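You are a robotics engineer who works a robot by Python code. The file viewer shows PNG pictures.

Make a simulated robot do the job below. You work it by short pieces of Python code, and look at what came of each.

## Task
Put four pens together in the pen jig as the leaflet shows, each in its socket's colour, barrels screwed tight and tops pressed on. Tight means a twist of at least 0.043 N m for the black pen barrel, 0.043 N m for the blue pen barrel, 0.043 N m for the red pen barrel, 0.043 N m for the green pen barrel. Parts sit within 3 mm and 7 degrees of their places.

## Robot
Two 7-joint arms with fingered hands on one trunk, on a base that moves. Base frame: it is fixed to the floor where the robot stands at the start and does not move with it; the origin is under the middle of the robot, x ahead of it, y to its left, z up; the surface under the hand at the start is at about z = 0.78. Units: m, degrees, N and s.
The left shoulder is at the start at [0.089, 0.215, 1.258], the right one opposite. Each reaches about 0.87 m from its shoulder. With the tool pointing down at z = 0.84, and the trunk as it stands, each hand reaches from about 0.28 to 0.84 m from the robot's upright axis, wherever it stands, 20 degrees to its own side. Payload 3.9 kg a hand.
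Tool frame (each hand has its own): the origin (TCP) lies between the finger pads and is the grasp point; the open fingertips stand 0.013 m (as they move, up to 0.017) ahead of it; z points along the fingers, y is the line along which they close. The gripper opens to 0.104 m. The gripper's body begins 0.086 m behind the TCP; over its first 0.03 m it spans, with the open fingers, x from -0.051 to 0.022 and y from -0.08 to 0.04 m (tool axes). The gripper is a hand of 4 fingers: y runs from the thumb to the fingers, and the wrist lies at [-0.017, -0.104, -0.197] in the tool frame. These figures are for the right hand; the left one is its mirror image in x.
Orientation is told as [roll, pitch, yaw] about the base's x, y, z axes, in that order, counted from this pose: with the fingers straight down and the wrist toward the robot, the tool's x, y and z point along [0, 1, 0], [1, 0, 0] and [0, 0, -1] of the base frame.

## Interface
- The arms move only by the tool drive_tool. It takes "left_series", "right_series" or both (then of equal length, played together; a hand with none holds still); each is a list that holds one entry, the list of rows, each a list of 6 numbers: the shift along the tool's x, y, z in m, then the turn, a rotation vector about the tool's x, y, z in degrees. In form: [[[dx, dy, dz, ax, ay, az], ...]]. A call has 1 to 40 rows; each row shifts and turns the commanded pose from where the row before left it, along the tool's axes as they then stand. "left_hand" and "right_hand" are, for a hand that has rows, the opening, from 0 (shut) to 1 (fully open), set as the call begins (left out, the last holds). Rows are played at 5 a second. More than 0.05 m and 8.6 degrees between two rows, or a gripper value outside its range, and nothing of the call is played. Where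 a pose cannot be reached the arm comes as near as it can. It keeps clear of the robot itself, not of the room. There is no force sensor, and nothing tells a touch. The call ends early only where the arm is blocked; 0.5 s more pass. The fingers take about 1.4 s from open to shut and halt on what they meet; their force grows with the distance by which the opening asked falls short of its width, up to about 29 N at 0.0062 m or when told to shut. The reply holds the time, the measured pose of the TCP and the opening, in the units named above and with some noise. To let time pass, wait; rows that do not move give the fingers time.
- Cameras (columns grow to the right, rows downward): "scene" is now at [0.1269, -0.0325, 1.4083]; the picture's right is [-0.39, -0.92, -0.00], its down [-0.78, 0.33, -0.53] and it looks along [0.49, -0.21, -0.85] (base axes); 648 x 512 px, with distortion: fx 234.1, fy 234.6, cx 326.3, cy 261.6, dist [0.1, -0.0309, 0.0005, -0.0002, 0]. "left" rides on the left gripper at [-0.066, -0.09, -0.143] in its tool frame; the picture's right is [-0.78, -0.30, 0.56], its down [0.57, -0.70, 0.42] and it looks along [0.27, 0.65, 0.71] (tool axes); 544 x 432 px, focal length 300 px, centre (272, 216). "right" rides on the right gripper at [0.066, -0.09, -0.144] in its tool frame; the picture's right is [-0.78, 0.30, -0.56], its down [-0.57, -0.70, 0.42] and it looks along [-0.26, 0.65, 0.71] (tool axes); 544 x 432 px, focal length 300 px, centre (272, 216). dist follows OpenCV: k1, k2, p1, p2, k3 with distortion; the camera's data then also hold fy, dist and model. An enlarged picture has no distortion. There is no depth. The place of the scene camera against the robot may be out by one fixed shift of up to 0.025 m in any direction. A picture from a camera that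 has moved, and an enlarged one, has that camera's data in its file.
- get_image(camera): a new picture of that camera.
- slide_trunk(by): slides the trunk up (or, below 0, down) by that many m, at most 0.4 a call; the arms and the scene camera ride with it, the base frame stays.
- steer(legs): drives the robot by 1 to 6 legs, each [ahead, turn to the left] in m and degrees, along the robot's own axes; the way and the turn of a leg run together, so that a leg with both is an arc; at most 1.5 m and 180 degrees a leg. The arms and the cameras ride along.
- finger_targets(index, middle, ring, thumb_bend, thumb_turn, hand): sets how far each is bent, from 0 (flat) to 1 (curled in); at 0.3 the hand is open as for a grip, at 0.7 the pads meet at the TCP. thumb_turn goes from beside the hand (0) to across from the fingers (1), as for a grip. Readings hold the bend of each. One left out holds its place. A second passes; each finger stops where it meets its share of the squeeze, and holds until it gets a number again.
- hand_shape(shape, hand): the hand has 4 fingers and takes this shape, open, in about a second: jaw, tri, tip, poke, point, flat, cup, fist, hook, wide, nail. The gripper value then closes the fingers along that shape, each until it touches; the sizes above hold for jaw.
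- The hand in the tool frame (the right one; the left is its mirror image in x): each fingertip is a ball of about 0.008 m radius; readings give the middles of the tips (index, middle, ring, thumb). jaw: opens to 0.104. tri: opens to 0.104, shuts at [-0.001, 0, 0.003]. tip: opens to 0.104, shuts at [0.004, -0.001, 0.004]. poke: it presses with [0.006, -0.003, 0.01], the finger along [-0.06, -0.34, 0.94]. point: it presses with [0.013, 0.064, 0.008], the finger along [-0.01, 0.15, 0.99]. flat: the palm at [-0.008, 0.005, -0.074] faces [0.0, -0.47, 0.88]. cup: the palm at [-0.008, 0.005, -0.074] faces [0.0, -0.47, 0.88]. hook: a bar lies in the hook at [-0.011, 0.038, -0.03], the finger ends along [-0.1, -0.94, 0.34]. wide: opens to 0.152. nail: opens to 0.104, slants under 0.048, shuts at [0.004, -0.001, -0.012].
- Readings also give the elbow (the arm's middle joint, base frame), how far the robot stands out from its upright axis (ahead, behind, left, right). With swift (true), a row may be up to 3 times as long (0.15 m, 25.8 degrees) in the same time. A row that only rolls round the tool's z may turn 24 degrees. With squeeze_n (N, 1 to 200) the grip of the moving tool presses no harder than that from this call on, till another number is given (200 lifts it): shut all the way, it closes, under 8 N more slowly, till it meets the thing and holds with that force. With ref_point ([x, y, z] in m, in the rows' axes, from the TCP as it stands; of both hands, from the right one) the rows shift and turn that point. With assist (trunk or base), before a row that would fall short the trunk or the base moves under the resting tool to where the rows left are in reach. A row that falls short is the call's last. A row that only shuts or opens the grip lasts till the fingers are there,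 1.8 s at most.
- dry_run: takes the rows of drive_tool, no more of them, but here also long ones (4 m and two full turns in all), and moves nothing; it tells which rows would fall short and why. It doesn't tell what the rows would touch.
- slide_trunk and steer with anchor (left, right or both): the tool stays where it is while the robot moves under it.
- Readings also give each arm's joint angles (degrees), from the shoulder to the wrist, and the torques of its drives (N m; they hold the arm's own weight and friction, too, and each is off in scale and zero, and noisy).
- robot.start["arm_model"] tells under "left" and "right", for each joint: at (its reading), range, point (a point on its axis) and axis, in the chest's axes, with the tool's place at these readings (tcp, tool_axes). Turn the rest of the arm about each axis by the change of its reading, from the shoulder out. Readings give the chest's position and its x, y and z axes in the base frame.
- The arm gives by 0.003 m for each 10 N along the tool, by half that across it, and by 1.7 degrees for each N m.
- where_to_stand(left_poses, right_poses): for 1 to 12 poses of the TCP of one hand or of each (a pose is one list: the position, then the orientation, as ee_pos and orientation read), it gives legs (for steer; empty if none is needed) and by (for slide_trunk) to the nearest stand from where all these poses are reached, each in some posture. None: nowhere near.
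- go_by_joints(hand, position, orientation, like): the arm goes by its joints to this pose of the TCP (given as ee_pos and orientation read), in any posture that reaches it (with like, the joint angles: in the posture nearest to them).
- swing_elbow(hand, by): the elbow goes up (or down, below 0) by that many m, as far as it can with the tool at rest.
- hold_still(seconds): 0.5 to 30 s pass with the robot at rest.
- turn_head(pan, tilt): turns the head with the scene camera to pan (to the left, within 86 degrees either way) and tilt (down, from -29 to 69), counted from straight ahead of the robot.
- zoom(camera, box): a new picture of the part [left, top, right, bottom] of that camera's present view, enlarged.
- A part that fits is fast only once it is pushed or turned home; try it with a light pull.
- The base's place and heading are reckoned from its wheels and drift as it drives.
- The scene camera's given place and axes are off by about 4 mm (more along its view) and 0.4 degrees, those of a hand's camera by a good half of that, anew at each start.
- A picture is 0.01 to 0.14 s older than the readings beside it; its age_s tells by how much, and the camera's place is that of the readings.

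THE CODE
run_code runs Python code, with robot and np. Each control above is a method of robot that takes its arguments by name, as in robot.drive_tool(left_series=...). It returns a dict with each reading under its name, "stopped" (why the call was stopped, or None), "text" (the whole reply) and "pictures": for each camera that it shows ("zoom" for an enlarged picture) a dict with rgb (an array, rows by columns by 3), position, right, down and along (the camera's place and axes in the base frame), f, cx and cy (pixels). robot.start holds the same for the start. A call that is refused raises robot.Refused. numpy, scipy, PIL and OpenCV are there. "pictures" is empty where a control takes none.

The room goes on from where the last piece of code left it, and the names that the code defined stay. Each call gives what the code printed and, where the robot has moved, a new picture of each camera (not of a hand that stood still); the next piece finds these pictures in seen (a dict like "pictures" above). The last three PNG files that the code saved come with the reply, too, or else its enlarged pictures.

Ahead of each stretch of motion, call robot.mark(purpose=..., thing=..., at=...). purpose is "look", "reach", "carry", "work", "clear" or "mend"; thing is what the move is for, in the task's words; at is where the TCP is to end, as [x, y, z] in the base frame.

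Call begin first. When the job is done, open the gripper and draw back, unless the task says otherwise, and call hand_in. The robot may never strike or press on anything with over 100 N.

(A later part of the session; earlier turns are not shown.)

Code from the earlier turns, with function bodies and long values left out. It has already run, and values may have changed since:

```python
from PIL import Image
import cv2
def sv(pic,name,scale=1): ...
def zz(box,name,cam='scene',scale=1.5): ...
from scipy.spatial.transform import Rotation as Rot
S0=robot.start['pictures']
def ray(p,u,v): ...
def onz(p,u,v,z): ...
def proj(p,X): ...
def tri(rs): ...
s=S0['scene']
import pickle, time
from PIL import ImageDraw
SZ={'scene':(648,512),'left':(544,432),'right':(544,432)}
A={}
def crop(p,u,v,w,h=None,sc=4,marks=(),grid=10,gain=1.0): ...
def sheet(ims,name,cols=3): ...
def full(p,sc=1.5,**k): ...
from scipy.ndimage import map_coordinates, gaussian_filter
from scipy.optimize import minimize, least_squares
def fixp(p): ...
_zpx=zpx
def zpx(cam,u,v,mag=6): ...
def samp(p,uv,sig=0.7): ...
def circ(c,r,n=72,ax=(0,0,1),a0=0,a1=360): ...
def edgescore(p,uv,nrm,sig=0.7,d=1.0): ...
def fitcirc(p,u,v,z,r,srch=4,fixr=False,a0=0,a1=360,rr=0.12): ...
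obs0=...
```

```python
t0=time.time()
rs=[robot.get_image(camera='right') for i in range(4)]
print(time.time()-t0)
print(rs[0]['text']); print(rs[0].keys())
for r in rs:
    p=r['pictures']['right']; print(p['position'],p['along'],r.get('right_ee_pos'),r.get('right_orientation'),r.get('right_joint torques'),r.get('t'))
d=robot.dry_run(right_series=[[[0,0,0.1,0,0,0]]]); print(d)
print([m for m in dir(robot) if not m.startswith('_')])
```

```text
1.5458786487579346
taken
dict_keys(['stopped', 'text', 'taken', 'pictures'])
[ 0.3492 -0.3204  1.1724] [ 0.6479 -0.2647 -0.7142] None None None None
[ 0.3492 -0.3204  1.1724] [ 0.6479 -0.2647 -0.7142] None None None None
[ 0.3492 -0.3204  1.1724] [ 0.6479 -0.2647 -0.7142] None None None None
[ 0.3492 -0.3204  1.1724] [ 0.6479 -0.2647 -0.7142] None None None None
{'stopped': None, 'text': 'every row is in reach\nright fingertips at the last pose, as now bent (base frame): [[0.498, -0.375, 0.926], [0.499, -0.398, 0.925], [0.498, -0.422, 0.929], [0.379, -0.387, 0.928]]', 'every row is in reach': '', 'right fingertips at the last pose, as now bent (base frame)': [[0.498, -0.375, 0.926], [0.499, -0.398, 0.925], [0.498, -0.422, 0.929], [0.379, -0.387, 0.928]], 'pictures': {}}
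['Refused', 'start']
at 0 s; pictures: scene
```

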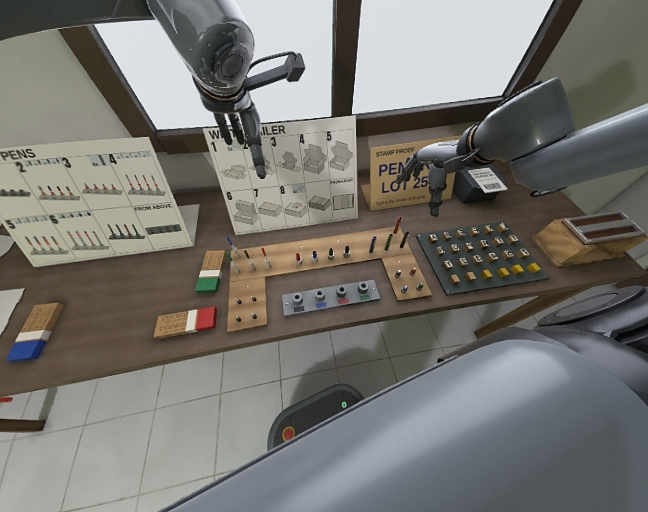

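```python
R0=np.array([[0,1,0],[1,0,0],[0,0,-1.]]).T
def Rori(r,p,y): return Rot.from_euler('xyz',[r,p,y],degrees=True).as_matrix()@R0
def ori(R): return Rot.from_matrix(R@R0.T).as_euler('xyz',degrees=True)
def orth(M):
    U,_,V=np.linalg.svd(M); return U@V
def camR(p): return orth(np.array([p['right'],p['down'],p['along']]).T)
Mr=R0.T@camR(S0['right']); Ml=R0.T@camR(S0['left'])
F=np.diag([-1,1,1.])
Mr_=orth((Mr+F@Ml@F)/2); MR={'right':Mr_,'left':F@Mr_@F}
MP={'right':np.array([0.0663,-0.090,-0.1434]),'left':np.array([-0.0663,-0.090,-0.1434])}
def toolpose(p,h):
    R=camR(p)@MR[h].T; return np.array(p['position'])-R@MP[h],R
cmd={}
for h in ['left','right']:
    P,R=toolpose(S0[h],h); print(h,P,ori(R)); cmd[h]=(P.copy(),R0.copy())
def torows(start,poses):
    P,R=start; rows=[]
    for P2,R2 in poses:
        rows.append([float(x) for x in np.r_[R.T@(P2-P),np.degrees(Rot.from_matrix(R.T@R2).as_rotvec())]]); P,R=P2,R2
    return rows
def dry(h,wps):
    poses=[(np.array(w[:3],float),Rori(0,0,w[3])) for w in wps]
    return robot.dry_run(**{h+'_series':[torows(cmd[h],poses)]})['text']
for P in [(0.39,-0.055,0.91),(0.35,-0.24,0.91)]:
    print(P)
    print(dry('right',[(*P,y) for y in [0,30,60,80,100,120,140,160,180]]))
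    print(dry('right',[(*P,y) for y in [0,-20,-40,-60,-80,-100,-120]]))
print(dry('right',[(0.49,-0.254,0.83,76),(0.526,-0.107,0.83,76),(0.39,-0.055,0.83,76),(0.35,-0.24,0.83,76)]))
print(dry('left',[(0.42,0.12,0.92,-60),(0.40,0.1,0.81,-76),(0.39,-0.055,0.84,-76),(0.35,-0.24,0.84,-76),(0.35,-0.24,0.84,-103),(0.58,0.08,0.86,-103)]))
```

```text
left [ 0.5856 -0.0696  1.1183] [-0.0066 -0.0214  0.0261]
right [ 0.4392 -0.3867  1.029 ] [-0.0066  0.0214  0.0261]
(0.39, -0.055, 0.91)
right hand would fall short: row 1, 2, 3, 4, 5, 6, 7, 8, 9 (row 1: joint 2, 4 at its end (1 is at the shoulder); short by 0.233 m and 0.0 degrees; the last pose is in reach with the trunk moved by 0.05 m; with assist the robot looks for a place from which the rows are in reach)
right fingertips at the last pose, as now bent (base frame): [[0.33, -0.067, 0.907], [0.329, -0.044, 0.906], [0.33, -0.02, 0.911], [0.449, -0.055, 0.909]]
right hand would fall short: row 1, 2, 3, 4, 5, 6, 7 (row 1: joint 2, 4 at its end (1 is at the shoulder); short by 0.233 m and 0.0 degrees; another posture of the arm reaches the last pose; with assist the robot looks for a place from which the rows are in reach)
right fingertips at the last pose, as now bent (base frame): [[0.37, -0.112, 0.907], [0.35, -0.102, 0.906], [0.329, -0.089, 0.91], [0.419, -0.003, 0.909]]
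(0.35, -0.24, 0.91)
right hand would fall short: row 1, 2 (row 1: joint 2, 4 at its end (1 is at the shoulder); short by 0.063 m and 0.0 degrees; another posture of the arm reaches the last pose; with assist the robot looks for a place from which the rows are in reach)
right fingertips at the last pose, as now bent (base frame): [[0.29, -0.252, 0.907], [0.289, -0.229, 0.906], [0.29, -0.205, 0.91], [0.409, -0.24, 0.909]]
right hand would fall short: row 1, 2, 3, 4, 5, 6, 7 (row 1: joint 2, 4 at its end (1 is at the shoulder); short by 0.063 m and 0.0 degrees; another posture of the arm reaches the last pose; with assist the robot looks for a place from which the rows are in reach)
right fingertips at the last pose, as now bent (base frame): [[0.33, -0.297, 0.907], [0.31, -0.287, 0.906], [0.289, -0.274, 0.91], [0.379, -0.188, 0.909]]
every row is in reach
right fingertips at the last pose, as now bent (base frame): [[0.352, -0.18, 0.827], [0.374, -0.185, 0.826], [0.397, -0.191, 0.83], [0.335, -0.298, 0.829]]
left hand would fall short: row 4, 5, 6 (row 4: the arm would meet the robot's body; short by 0.012 m and 0.0 degrees; another posture of the arm reaches the last pose; with assist the robot looks for a place from which the rows are in reach)
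left fingertips at the last pose, as now bent (base frame): [[0.554, 0.026, 0.857], [0.576, 0.02, 0.856], [0.6, 0.014, 0.86], [0.593, 0.139, 0.859]]
at 0 s; pictures: scene
```

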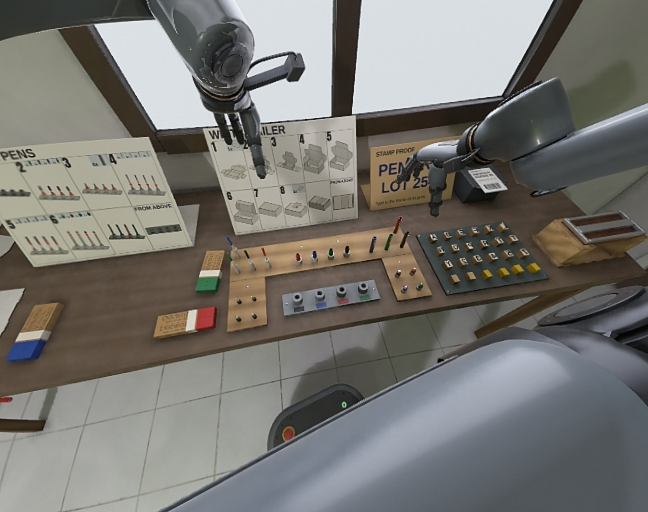

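```python
AM=robot.start['arm_model']
def fk(h,q,pts=False):
    m=AM[h]; R=np.eye(3);t=np.zeros(3); P=[];Ax=[]
    for i in range(7):
        a=np.array(m['axis'][i]);a=a/np.linalg.norm(a);p=np.array(m['point'][i])
        P.append(R@p+t);Ax.append(R@a)
        Ri=Rot.from_rotvec(a*np.radians(q[i]-m['at'][i])).as_matrix()
        t=R@(p-Ri@p)+t;R=R@Ri
    Pt=R@np.array(m['tcp'])+t; Rt=R@orth(np.array(m['tool_axes']).T)
    return (Pt,Rt,np.array(P),np.array(Ax)) if pts else (Pt,Rt)
def ik(h,P,R,q0,it=60,mid=0.02):
    lo,hi=np.array(AM[h]['range']).T; q=np.array(q0,float)
    for k in range(it):
        p,r,Ps,Ax=fk(h,q,True)
        e=np.r_[P-p,0.3*Rot.from_matrix(R@r.T).as_rotvec()]
        J=np.vstack([np.cross(Ax,p-Ps).T,0.3*Ax.T])
        Jp=J.T@np.linalg.inv(J@J.T+1e-4*np.eye(6))
        u=(q-(lo+hi)/2)/((hi-lo)/2)
        dq=Jp@e-(np.eye(7)-Jp@J)@(u**5)*(0.3 if k<it-8 else 0)
        dq=dq*min(1,0.3/np.abs(dq).max()) if np.abs(dq).max()>0 else dq
        q=np.clip(q+np.degrees(dq),lo,hi)
    p,r=fk(h,q); return q,np.linalg.norm(P-p)+0.3*Rot.from_matrix(R@r.T).magnitude()
for X in [0.40,0.46,0.52,0.58]:
  for zc in [1.232,1.33]:
    out=[]
    for Y in [0.04,-0.15]:
        q=np.array(AM['right']['at']); q,e=ik('right',np.array([X,Y,0.90-zc]),Rori(0,0,60),q,100); qs=q.copy()
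        rng=[]
        for sg in [-1,1]:
            q=qs.copy();y=60
            while abs(y)<220:
                q2,e=ik('right',np.array([X,Y,0.90-zc]),Rori(0,0,y+sg*10),q,20)
                if e>0.002: break
                q=q2;y+=sg*10
            rng.append(y)
        out.append((rng,np.round(qs).astype(int).tolist()))
    print(X,zc,out)
```

```text
0.4 1.232 [([60, 60], [-66, 147, 46, 124, 0, -17, 108]), ([60, 60], [-66, 136, 34, 127, 1, -1, 80])]
0.4 1.33 [([-70, 220], [23, 37, -67, 118, 24, -54, 19]), ([-100, 220], [17, 73, -61, 128, 45, -32, 5])]
0.46 1.232 [([60, 60], [-66, 147, 48, 115, 3, -9, 106]), ([60, 60], [-66, 144, 38, 122, 45, 0, 44])]
0.46 1.33 [([60, 60], [-66, 147, 45, 106, -40, -12, 145]), ([-100, 220], [19, 63, -52, 119, 57, -40, -8])]
0.52 1.232 [([60, 60], [-66, 147, 50, 108, 18, -4, 91]), ([60, 60], [-66, 147, 32, 109, 47, 11, 51])]
0.52 1.33 [([60, 60], [-66, 147, 53, 100, -34, -5, 136]), ([60, 60], [-66, 146, 54, 110, 5, -1, 73])]
0.58 1.232 [([60, 60], [-66, 147, 51, 102, 48, -1, 63]), ([60, 60], [-66, 147, 33, 95, 37, 20, 64])]
0.58 1.33 [([60, 60], [-66, 147, 57, 96, -12, -2, 111]), ([60, 60], [-66, 147, 34, 97, 75, 18, 26])]
at 0 s; pictures: none, as the robot has not moved
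```

```python
seed=[20,50,-60,115,30,-45,10]
for X in [0.40,0.46,0.52]:
  for zc in [1.232,1.30,1.37]:
    for Y in [0.05,-0.14]:
        q,e=ik('right',np.array([X,Y,0.90-zc]),Rori(0,0,60),seed,100); qs=q.copy()
        rng=[]
        for sg in [-1,1]:
            q=qs.copy();y=60
            while abs(y)<220:
                q2,e=ik('right',np.array([X,Y,0.90-zc]),Rori(0,0,y+sg*10),q,20)
                if e>0.002: break
                q=q2;y+=sg*10
            rng.append(y)
        print(X,zc,Y,rng,np.round(qs).astype(int).tolist(),'elbow',fk('right',qs,True)[2][3]+[0,0,zc])
print(robot.where_to_stand(right_poses=[[0.39,-0.055,0.91,0,0,y] for y in (-30,30,90,130)]+[[0.35,-0.24,0.91,0,0,y] for y in (-30,30,90,130)]+[[0.31,-0.38,0.80,0,0,60],[0.51,-0.44,0.85,0,0,60]],left_poses=[[0.35,-0.24,0.84,0,0,-76],[0.39,-0.055,0.93,0,0,-76],[0.58,0.08,0.86,0,0,-76],[0.41,0.1,0.81,0,0,-76]])['text'])
```

```text
0.4 1.232 0.05 [-50, 220] [33, 40, -64, 129, 32, -65, 25] elbow [ 0.2412 -0.3737  1.0462]
0.4 1.232 -0.14 [-80, 220] [5, 69, -33, 140, 56, -52, -1] elbow [ 0.1136 -0.4869  1.118 ]
0.4 1.3 0.05 [-70, 220] [24, 36, -65, 121, 25, -59, 19] elbow [ 0.2054 -0.3611  1.0803]
0.4 1.3 -0.14 [-100, 220] [11, 70, -49, 132, 48, -41, 1] elbow [ 0.1279 -0.4847  1.1868]
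0.4 1.37 0.05 [-80, 220] [18, 31, -65, 110, 21, -52, 13] elbow [ 0.1776 -0.3439  1.1272]
0.4 1.37 -0.14 [-110, 220] [11, 64, -57, 122, 43, -34, -1] elbow [ 0.132  -0.4691  1.2276]
0.46 1.232 0.05 [-30, 220] [41, 40, -63, 120, 41, -60, 22] elbow [ 0.2739 -0.366   1.0719]
0.46 1.232 -0.14 [-80, 220] [20, 68, -41, 130, 64, -50, -3] elbow [ 0.1659 -0.4783  1.1279]
0.46 1.3 0.05 [-70, 220] [32, 35, -64, 112, 35, -55, 16] elbow [ 0.2439 -0.3506  1.0999]
0.46 1.3 -0.14 [-100, 220] [20, 65, -50, 123, 58, -43, -5] elbow [ 0.1676 -0.4685  1.1758]
0.46 1.37 0.05 [-100, 220] [26, 29, -64, 101, 30, -49, 10] elbow [ 0.2188 -0.3303  1.1415]
0.46 1.37 -0.14 [-120, 220] [19, 59, -56, 113, 54, -37, -9] elbow [ 0.1686 -0.4509  1.2167]
0.52 1.232 0.05 [-90, 220] [47, 38, -63, 109, 50, -56, 15] elbow [ 0.2991 -0.3488  1.0892]
0.52 1.232 -0.14 [-50, 220] [33, 65, -48, 118, 71, -50, -8] elbow [ 0.2113 -0.4611  1.134 ]
0.52 1.3 0.05 [-70, 180] [40, 32, -63, 101, 44, -52, 10] elbow [ 0.2759 -0.3322  1.1176]
0.52 1.3 -0.14 [-100, 220] [30, 60, -53, 111, 66, -44, -11] elbow [ 0.2092 -0.4478  1.173 ]
0.52 1.37 0.05 [-100, 150] [34, 27, -63, 90, 40, -46, 4] elbow [ 0.2564 -0.3101  1.1589]
0.52 1.37 -0.14 [-160, 220] [27, 53, -56, 101, 64, -39, -17] elbow [ 0.2081 -0.4275  1.2119]
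legs: [[0.0, -90.0], [0.075, 0.0], [0.0, 90.0]]
by: 0.0
at 0 s; pictures: scene
```

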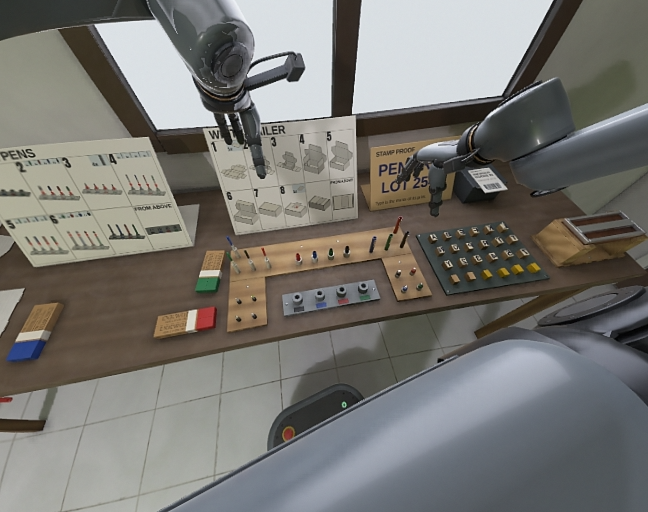

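```python
robot.mark(purpose='reach',thing='pen jig (stand square to it)',at=[0.37,-0.15,0.9])
r=robot.steer(legs=[[-0.075,-14.5]]); print(r['text'])
robot.mark(purpose='look',thing='pen jig and leaflet',at=list(r['right_ee_pos']))
r=robot.turn_head(pan=-2,tilt=57); print(r['text'])
for c,p in r['pictures'].items(): print(c,{k:v for k,v in p.items() if k!='rgb'})
```

```text
t: 1.9
left_ee_pos: [0.4734, -0.2065, 1.1183]
left_orientation: [0.1, 0.1, -14.8]
left_width: 0.104
left_shape: jaw
left_bend: [0.3, 0.3, 0.3, 0.3, 0.98]
left_fingertips: [[-0.0119, 0.0588, 0.0031], [0.0104, 0.0598, 0.004], [0.0357, 0.0604, 0.0002], [0.0003, -0.0605, 0.001]]
left_joint angles: [109.5, 38.5, -89.1, 83.3, -100.2, 70.1, -108.0]
left_joint torques: [17.83, 8.06, 8.85, -1.99, 0.07, -0.22, -0.03]
left_elbow: [0.3309, 0.1714, 1.3702]
right_ee_pos: [0.2501, -0.4766, 1.0299]
right_orientation: [0.0, 0.1, -14.8]
right_width: 0.1037
right_shape: jaw
right_bend: [0.3, 0.3, 0.3, 0.3, 0.98]
right_fingertips: [[0.0116, 0.0596, 0.003], [-0.0106, 0.0597, 0.0041], [-0.0351, 0.0607, 0.0], [0.0003, -0.0606, 0.0005]]
right_joint angles: [9.1, 143.7, -46.5, 137.3, 26.9, -3.6, 99.0]
right_joint torques: [5.93, 7.98, 3.97, -3.8, 0.01, -0.09, 0.08]
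right_elbow: [-0.1121, -0.4062, 1.4523]
trunk travel left (down, up): [-0.685, 0.255]
robot x, y, heading: [-0.0732, 0.0124, -15.0]
stands out: [0.663, 0.244, 0.333, 0.489]
chest position: [-0.0744, 0.0087, 1.2322]
chest axes: [[0.9668, -0.2556, -0.0006], [0.2556, 0.9668, 0.0], [0.0005, -0.0001, 1.0]]
head pan, tilt: [-22.7, 57.8]
t: 3.1
left_ee_pos: [0.473, -0.207, 1.1185]
left_orientation: [0.1, 0.1, -14.8]
left_width: 0.104
left_shape: jaw
left_bend: [0.3, 0.3, 0.3, 0.3, 0.98]
left_fingertips: [[-0.0119, 0.0588, 0.0031], [0.0104, 0.0598, 0.004], [0.0357, 0.0604, 0.0002], [0.0003, -0.0605, 0.001]]
left_joint angles: [109.5, 38.5, -89.1, 83.3, -100.2, 70.1, -108.0]
left_joint torques: [17.79, 7.81, 8.71, -2.12, 0.05, -0.23, 0.01]
left_elbow: [0.3309, 0.1714, 1.3702]
right_ee_pos: [0.2496, -0.4769, 1.0299]
right_orientation: [0.0, 0.1, -14.8]
right_width: 0.1037
right_shape: jaw
right_bend: [0.3, 0.3, 0.3, 0.3, 0.98]
right_fingertips: [[0.0116, 0.0596, 0.003], [-0.0106, 0.0597, 0.0041], [-0.0351, 0.0607, 0.0], [0.0003, -0.0606, 0.0005]]
right_joint angles: [9.1, 143.7, -46.5, 137.3, 26.9, -3.6, 99.0]
right_joint torques: [5.89, 8.33, 3.97, -3.9, -0.01, -0.07, 0.06]
right_elbow: [-0.1121, -0.4062, 1.4523]
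trunk travel left (down, up): [-0.685, 0.255]
robot x, y, heading: [-0.0731, 0.0123, -15.1]
stands out: [0.663, 0.244, 0.332, 0.489]
chest position: [-0.0746, 0.0086, 1.2322]
chest axes: [[0.9666, -0.2564, -0.0003], [0.2564, 0.9666, 0.0001], [0.0002, -0.0002, 1.0]]
head pan, tilt: [-2.0, 57.1]
at 3 s; pictures: scene, right, left
```

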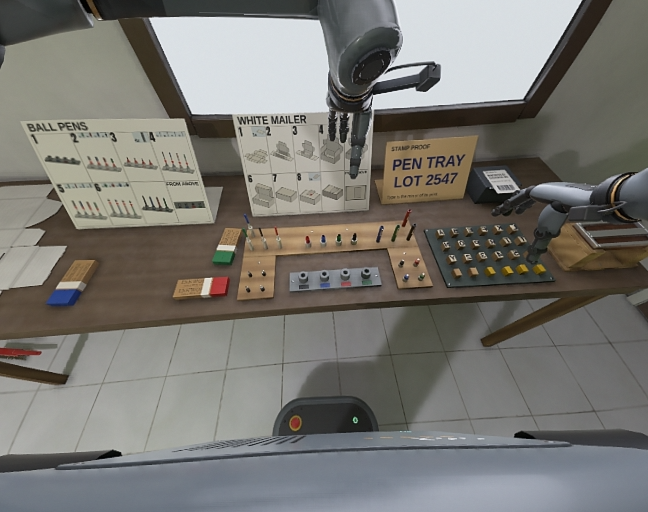

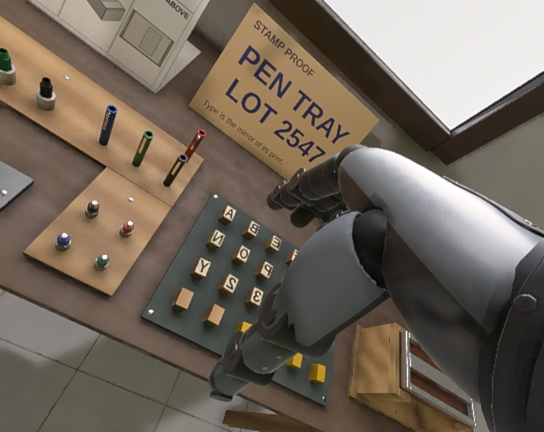

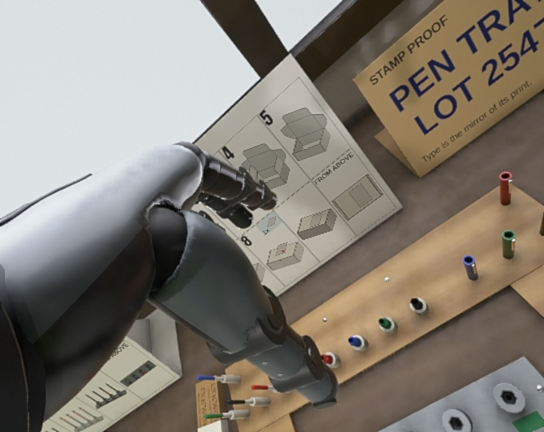

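```python
B={}
for n,(c,u,v) in dict(s_jig=('scene',336,275),s_grip=('scene',332,240),s_bar=('scene',397,232),s_top=('scene',405,262),s_ref=('scene',265,238),s_spr=('scene',262,275),
   l_grip=('left',365,335),l_grip2=('left',405,305),l_bar=('left',492,255),l_bar2=('left',500,200),l_jig=('left',485,400),l_ref=('left',235,396),
   r_grip=('right',45,85),r_bar=('right',130,135),r_bar2=('right',180,155),r_top=('right',110,215),r_top2=('right',85,250),r_jig=('right',30,190)).items():
    B[n]=zpx(c,u,v)
zz([15,110,215,235],'a.png')
sheet([full(B[k],1.25) for k in ['s_jig','s_grip','s_bar','s_top','s_ref','s_spr']],'b.png',2)
sheet([full(B[k],1.0) for k in B if k[0]!='s'],'c.png',3)
```

```text
at 3 s; pictures: a.png, b.png, c.png
```

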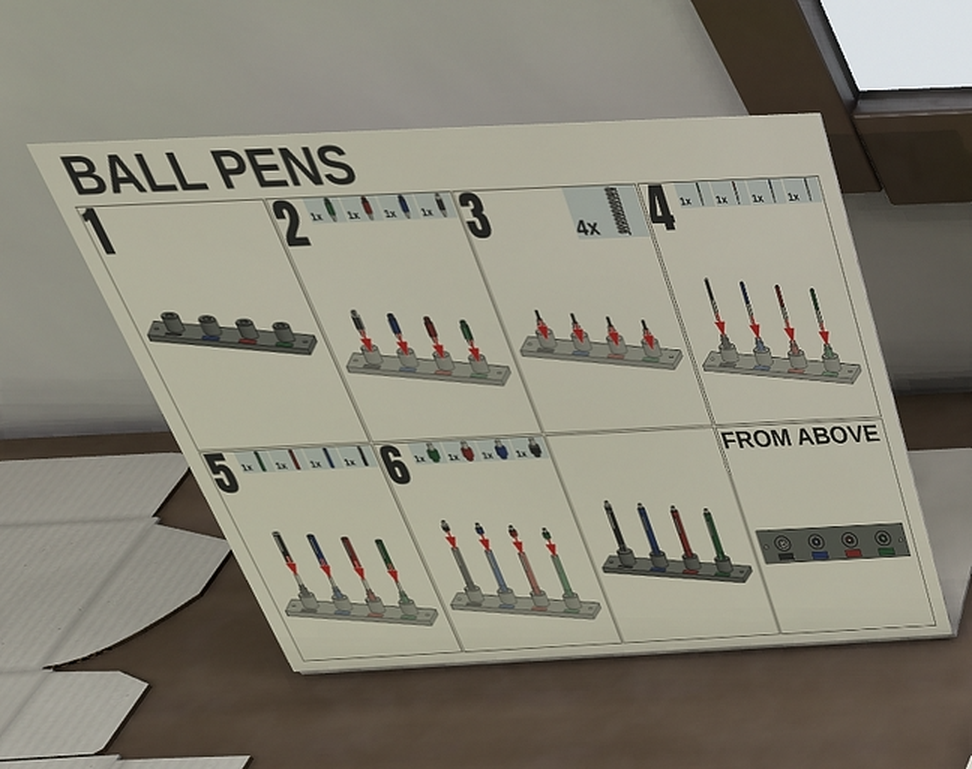

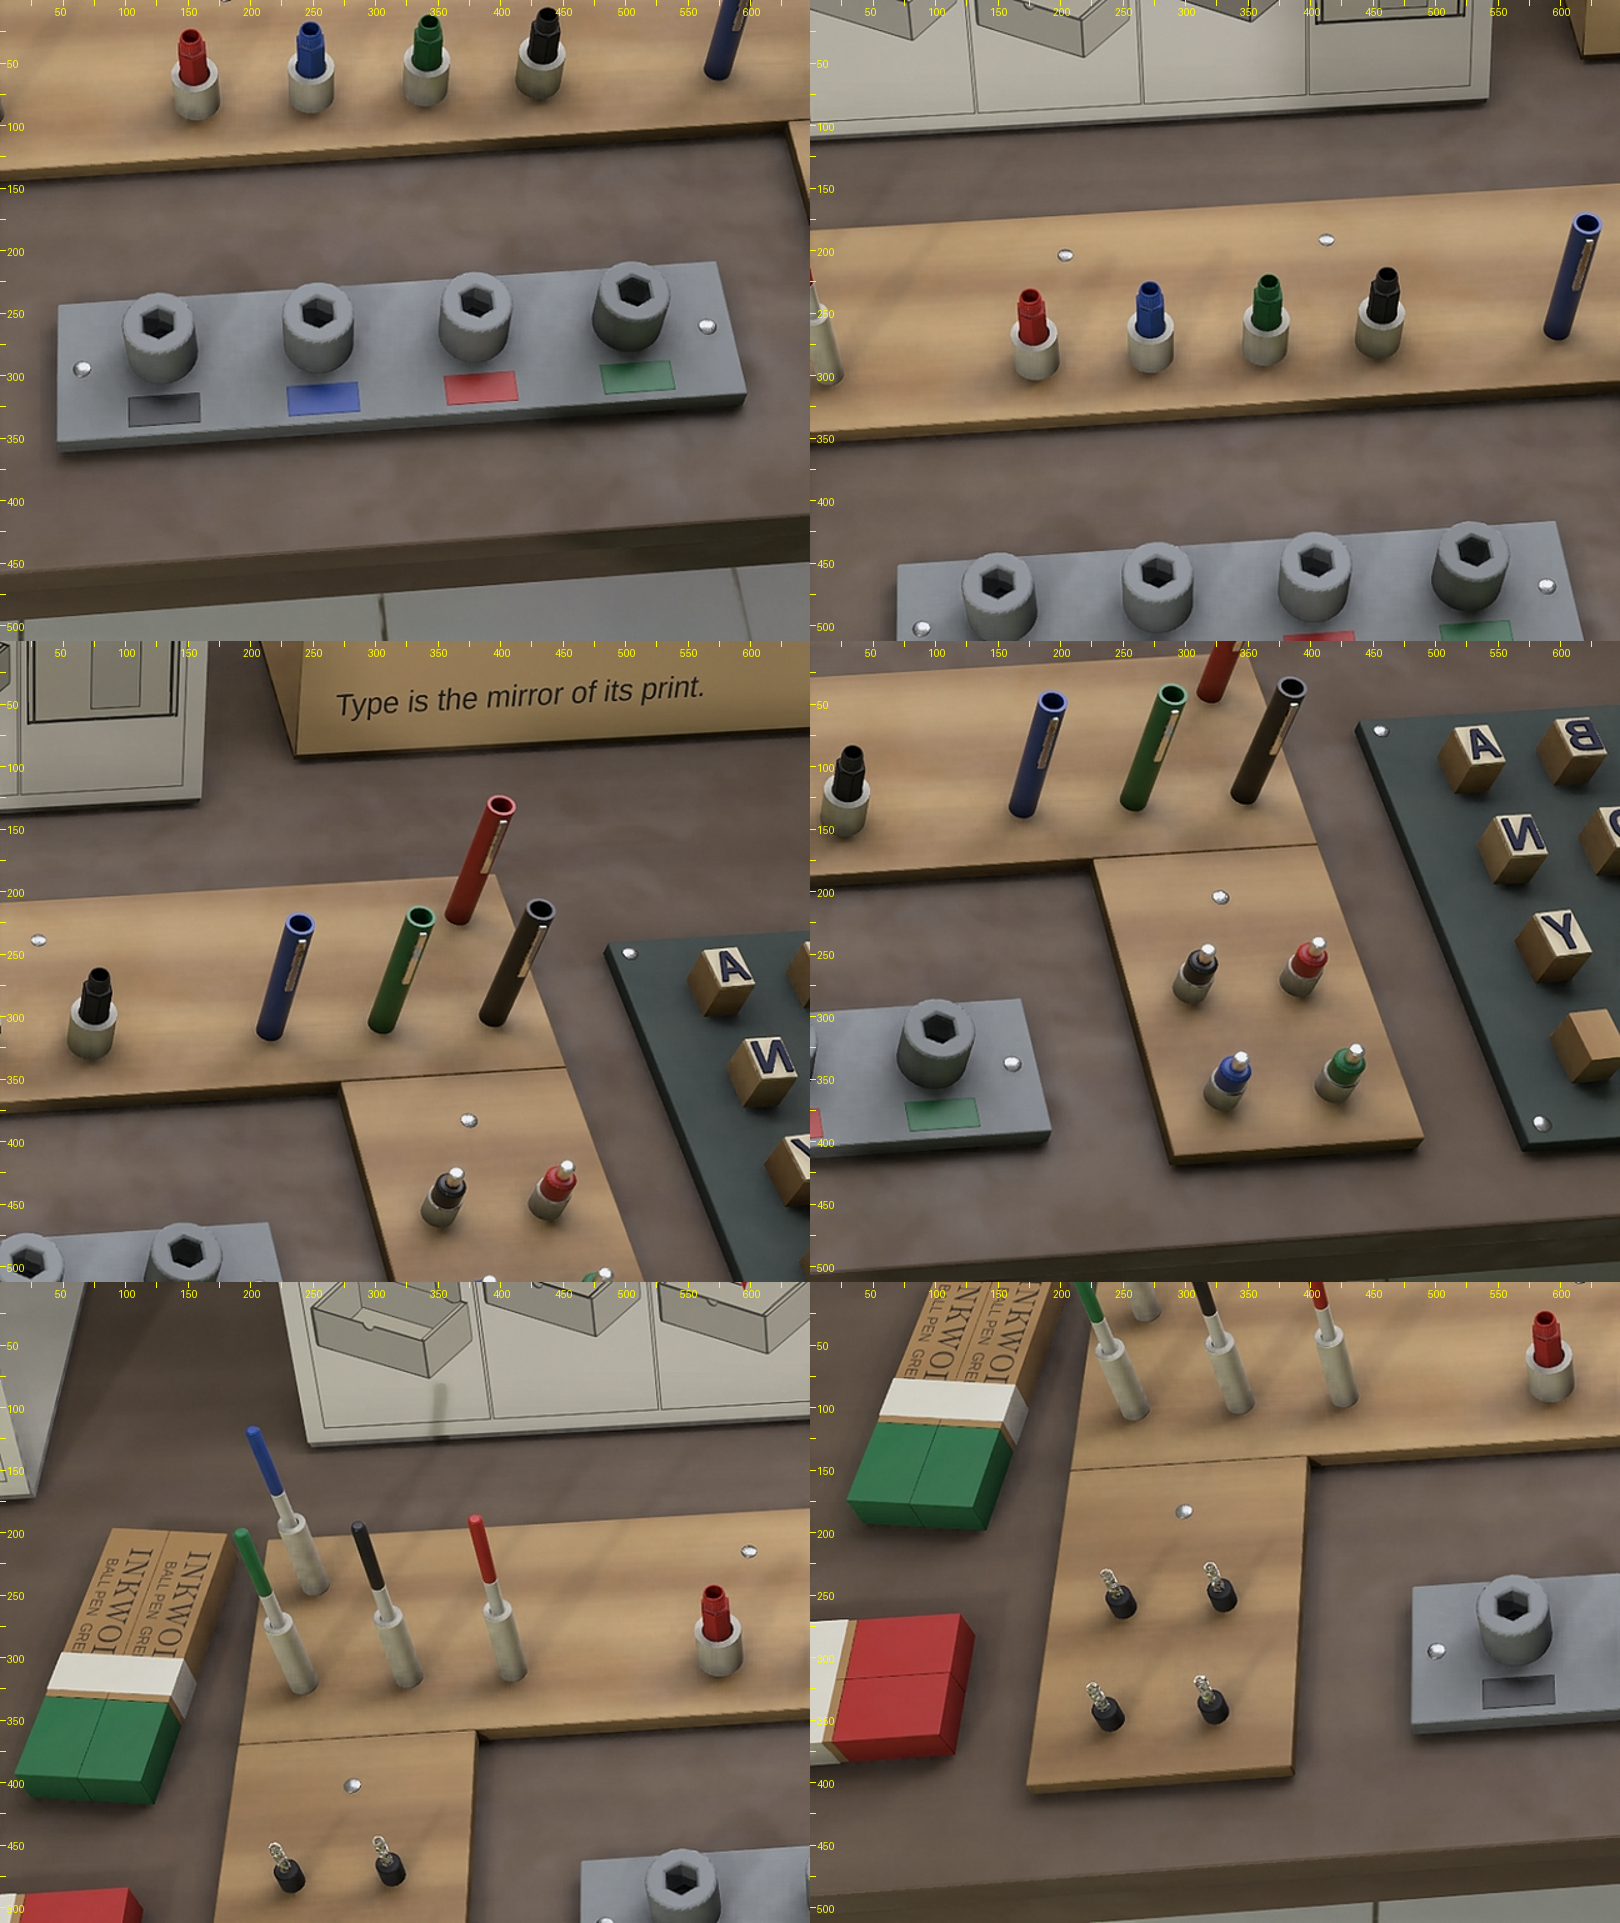

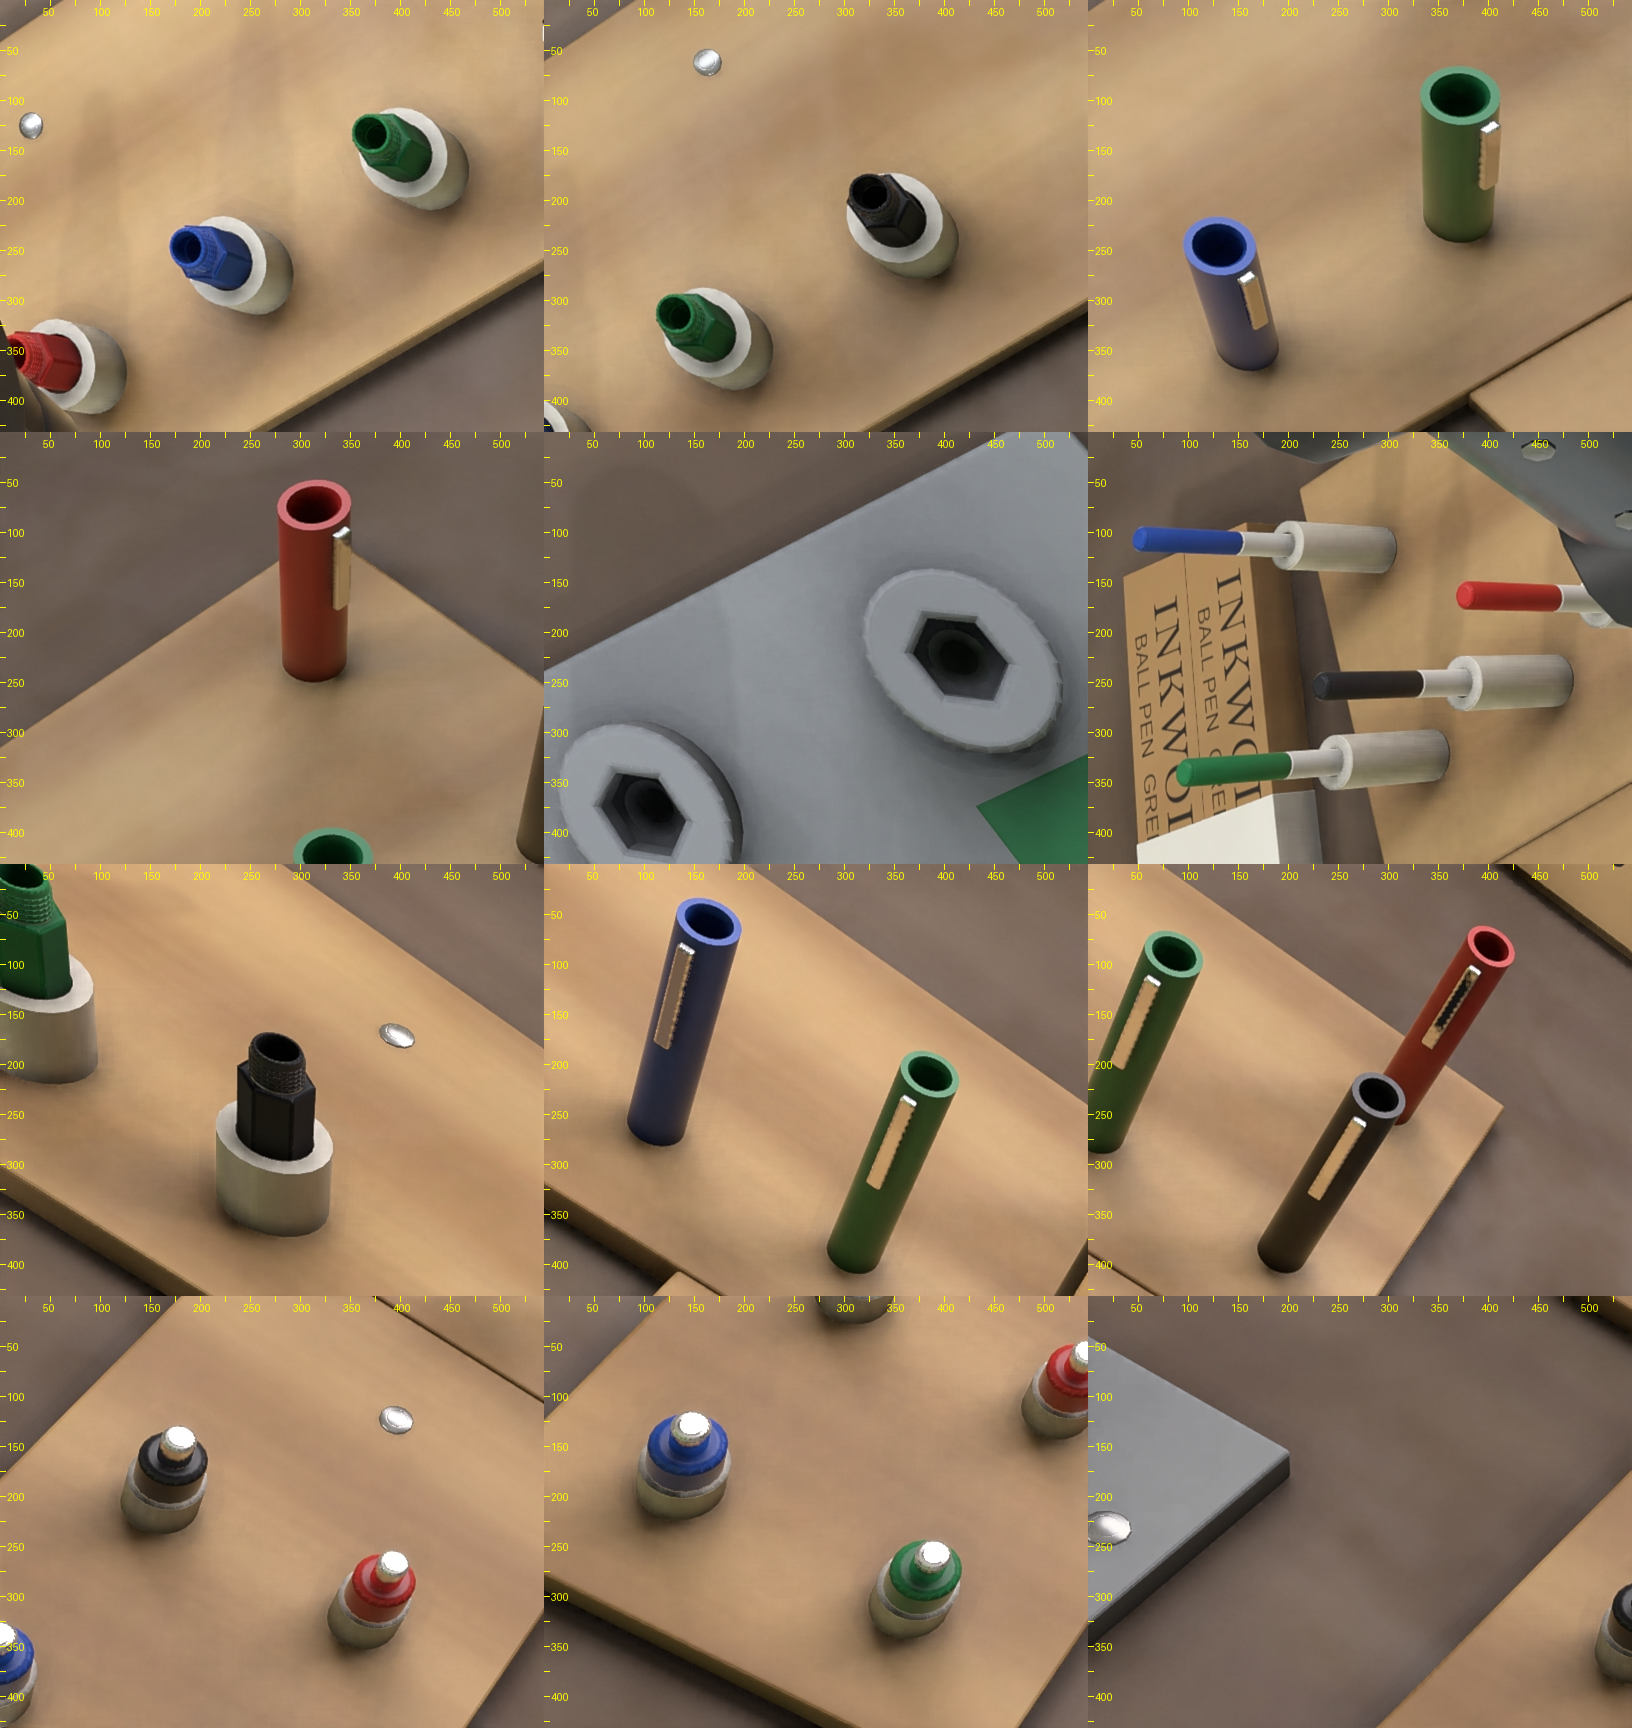

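```python
for k,p in A.items(): p['set']='A'; p['view']='A'+p['cam']
for k,p in B.items(): p['set']='B'; p['view']='B'+p['cam']
def hexpts(c,af,yaw,n=8):
    # yaw: direction of a flat's normal
    P=[];N=[]
    for k in range(6):
        a=np.radians(yaw+60*k); nn=np.array([np.cos(a),np.sin(a),0]); tt=np.array([-nn[1],nn[0],0])
        for s_ in np.linspace(-0.8,0.8,n): P.append(c+nn*af/2+tt*s_*af/2/np.sqrt(3)); N.append(tt)
    return np.array(P),np.array(N)
def fithex(p,u,v,z,af,yaw,srch=3):
    def sc(q,sig):
        c=onz(p,q[0],q[1],z); P,T=hexpts(c,af*q[2]/20,yaw+q[3]*2)
        uv=proj(p,P); t=proj(p,P+1e-4*T)-uv; n=np.c_[t[:,1],-t[:,0]]; n/=np.linalg.norm(n,axis=1)[:,None]
        return -np.mean(np.sqrt(edgescore(p,uv,n,sig)+3))
    best=min(((sc([u+i,v+j,k,0],1.0),u+i,v+j,k,0) for i in np.arange(-srch,srch+.1,max(1,srch/4)) for j in np.arange(-srch,srch+.1,max(1,srch/4)) for k in [19,20,21]))
    q=np.array(best[1:],float)
    o=minimize(sc,q,args=(0.7,),method='Nelder-Mead',options=dict(initial_simplex=np.vstack([q,q+np.eye(4)*0.6]),xatol=0.02,fatol=1e-4)); q=o.x
    c=onz(p,q[0],q[1],z)
    return dict(uv=q[:2],r=af*q[2]/20,yaw=yaw+q[3]*2,c=c,score=-o.fun,pts=proj(p,hexpts(c,af*q[2]/20,yaw+q[3]*2,5)[0]))
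G={'s':(0.785,0.004),'g':(0.832,0.0047),'b':(0.865,0.0069),'j':(0.79,0.004),'t':(0.815,0.003)}
man=[(A,'s_grip',dict(sA=(194,186),sB=(411,154),gR=(171,233),gB=(271,218),gG=(371,203),gK=(469,188))),(A,'s_bar',dict(bB=(237,211),bG=(335,197),bK=(431,183),bR=(389,95),sD=(386,357))),
(A,'s_jig',dict(jL=(57,300),jR=(580,211))),(A,'s_spr',dict(sC=(273,147))),(A,'l_scr',dict(sA=(268,85))),(A,'l_grip',dict(gR=(174,116),gB=(478,60))),(A,'r_grip',dict(gG=(298,159))),(A,'r_grip2',dict(sB=(417,119),gK=(250,240))),
(A,'r_bar',dict(bB=(170,86),bG=(379,281))),(A,'r_bar2',dict(bK=(310,306),bR=(481,65))),(A,'r_top',dict(sD=(452,49))),
(B,'s_grip',dict(sA=(203,203),sB=(412,191),gR=(176,237),gB=(271,231),gG=(366,225),gK=(461,219))),(B,'s_bar',dict(bB=(239,226),bG=(336,220),bK=(432,214),bR=(400,130),sD=(374,382))),
(B,'s_jig',dict(jL=(65,294),jR=(565,260))),(B,'s_spr',dict(sC=(299,183))),(B,'l_grip',dict(sA=(31,125),gB=(187,247),gG=(371,132))),(B,'l_grip2',dict(sB=(163,62),gK=(325,192))),(B,'l_bar',dict(bB=(131,245),bG=(371,95))),(B,'l_bar2',dict(bR=(313,72))),
(B,'r_grip',dict(gK=(277,185),sB=(396,171))),(B,'r_bar',dict(bB=(164,57),bG=(385,210))),(B,'r_bar2',dict(bK=(290,232),bR=(402,83))),(B,'r_top',dict(sD=(395,123))),(B,'r_jig',dict(jR=(16,232)))]
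OBS=[];ims=[]
for S_,n,d in man:
    p=S_[n]
    for k,(u,v) in d.items():
        z,r=G[k[0]]; f=fitcirc(p,u,v,z,r,srch=2,rr=0.06)
        OBS.append((p,k,f['uv'])); w=40 if p['cam']=='scene' else 100
        im=crop(p,u,v,w,sc=160/w,marks=[(f['pts'],(255,0,255))],grid=0,gain=1.3); ImageDraw.Draw(im).text((2,2),'%s %s %.2f'%(p['view'],k,f['r']*1e3)); ims.append(im)
sheet(ims,'a.png',10)
ims=[]
for S_,n,d in [(A,'s_jig',dict(HK=(120,257),HB=(255,235),HR=(388,212),HG=(519,190))),(B,'s_jig',dict(HK=(126,257),HB=(254,249),HR=(381,240),HG=(507,232))),(B,'l_jig',dict(HG=(414,224),HR=(98,377)))]:
    p=S_[n]
    for k,(u,v) in d.items():
        f=fithex(p,u,v,0.818,0.0125,76.5); OBS.append((p,k,f['uv'])); w=50 if p['cam']=='scene' else 150
        im=crop(p,u,v,w,sc=300/w,marks=[(f['pts'],(255,0,255))],grid=0,gain=1.3); ImageDraw.Draw(im).text((2,2),'%s %s %.2f %.1f'%(p['view'],k,f['r']*1e3,f['yaw'])); ims.append(im)
sheet(ims,'b.png',5)
```

```text
at 3 s; pictures: a.png, b.png
```

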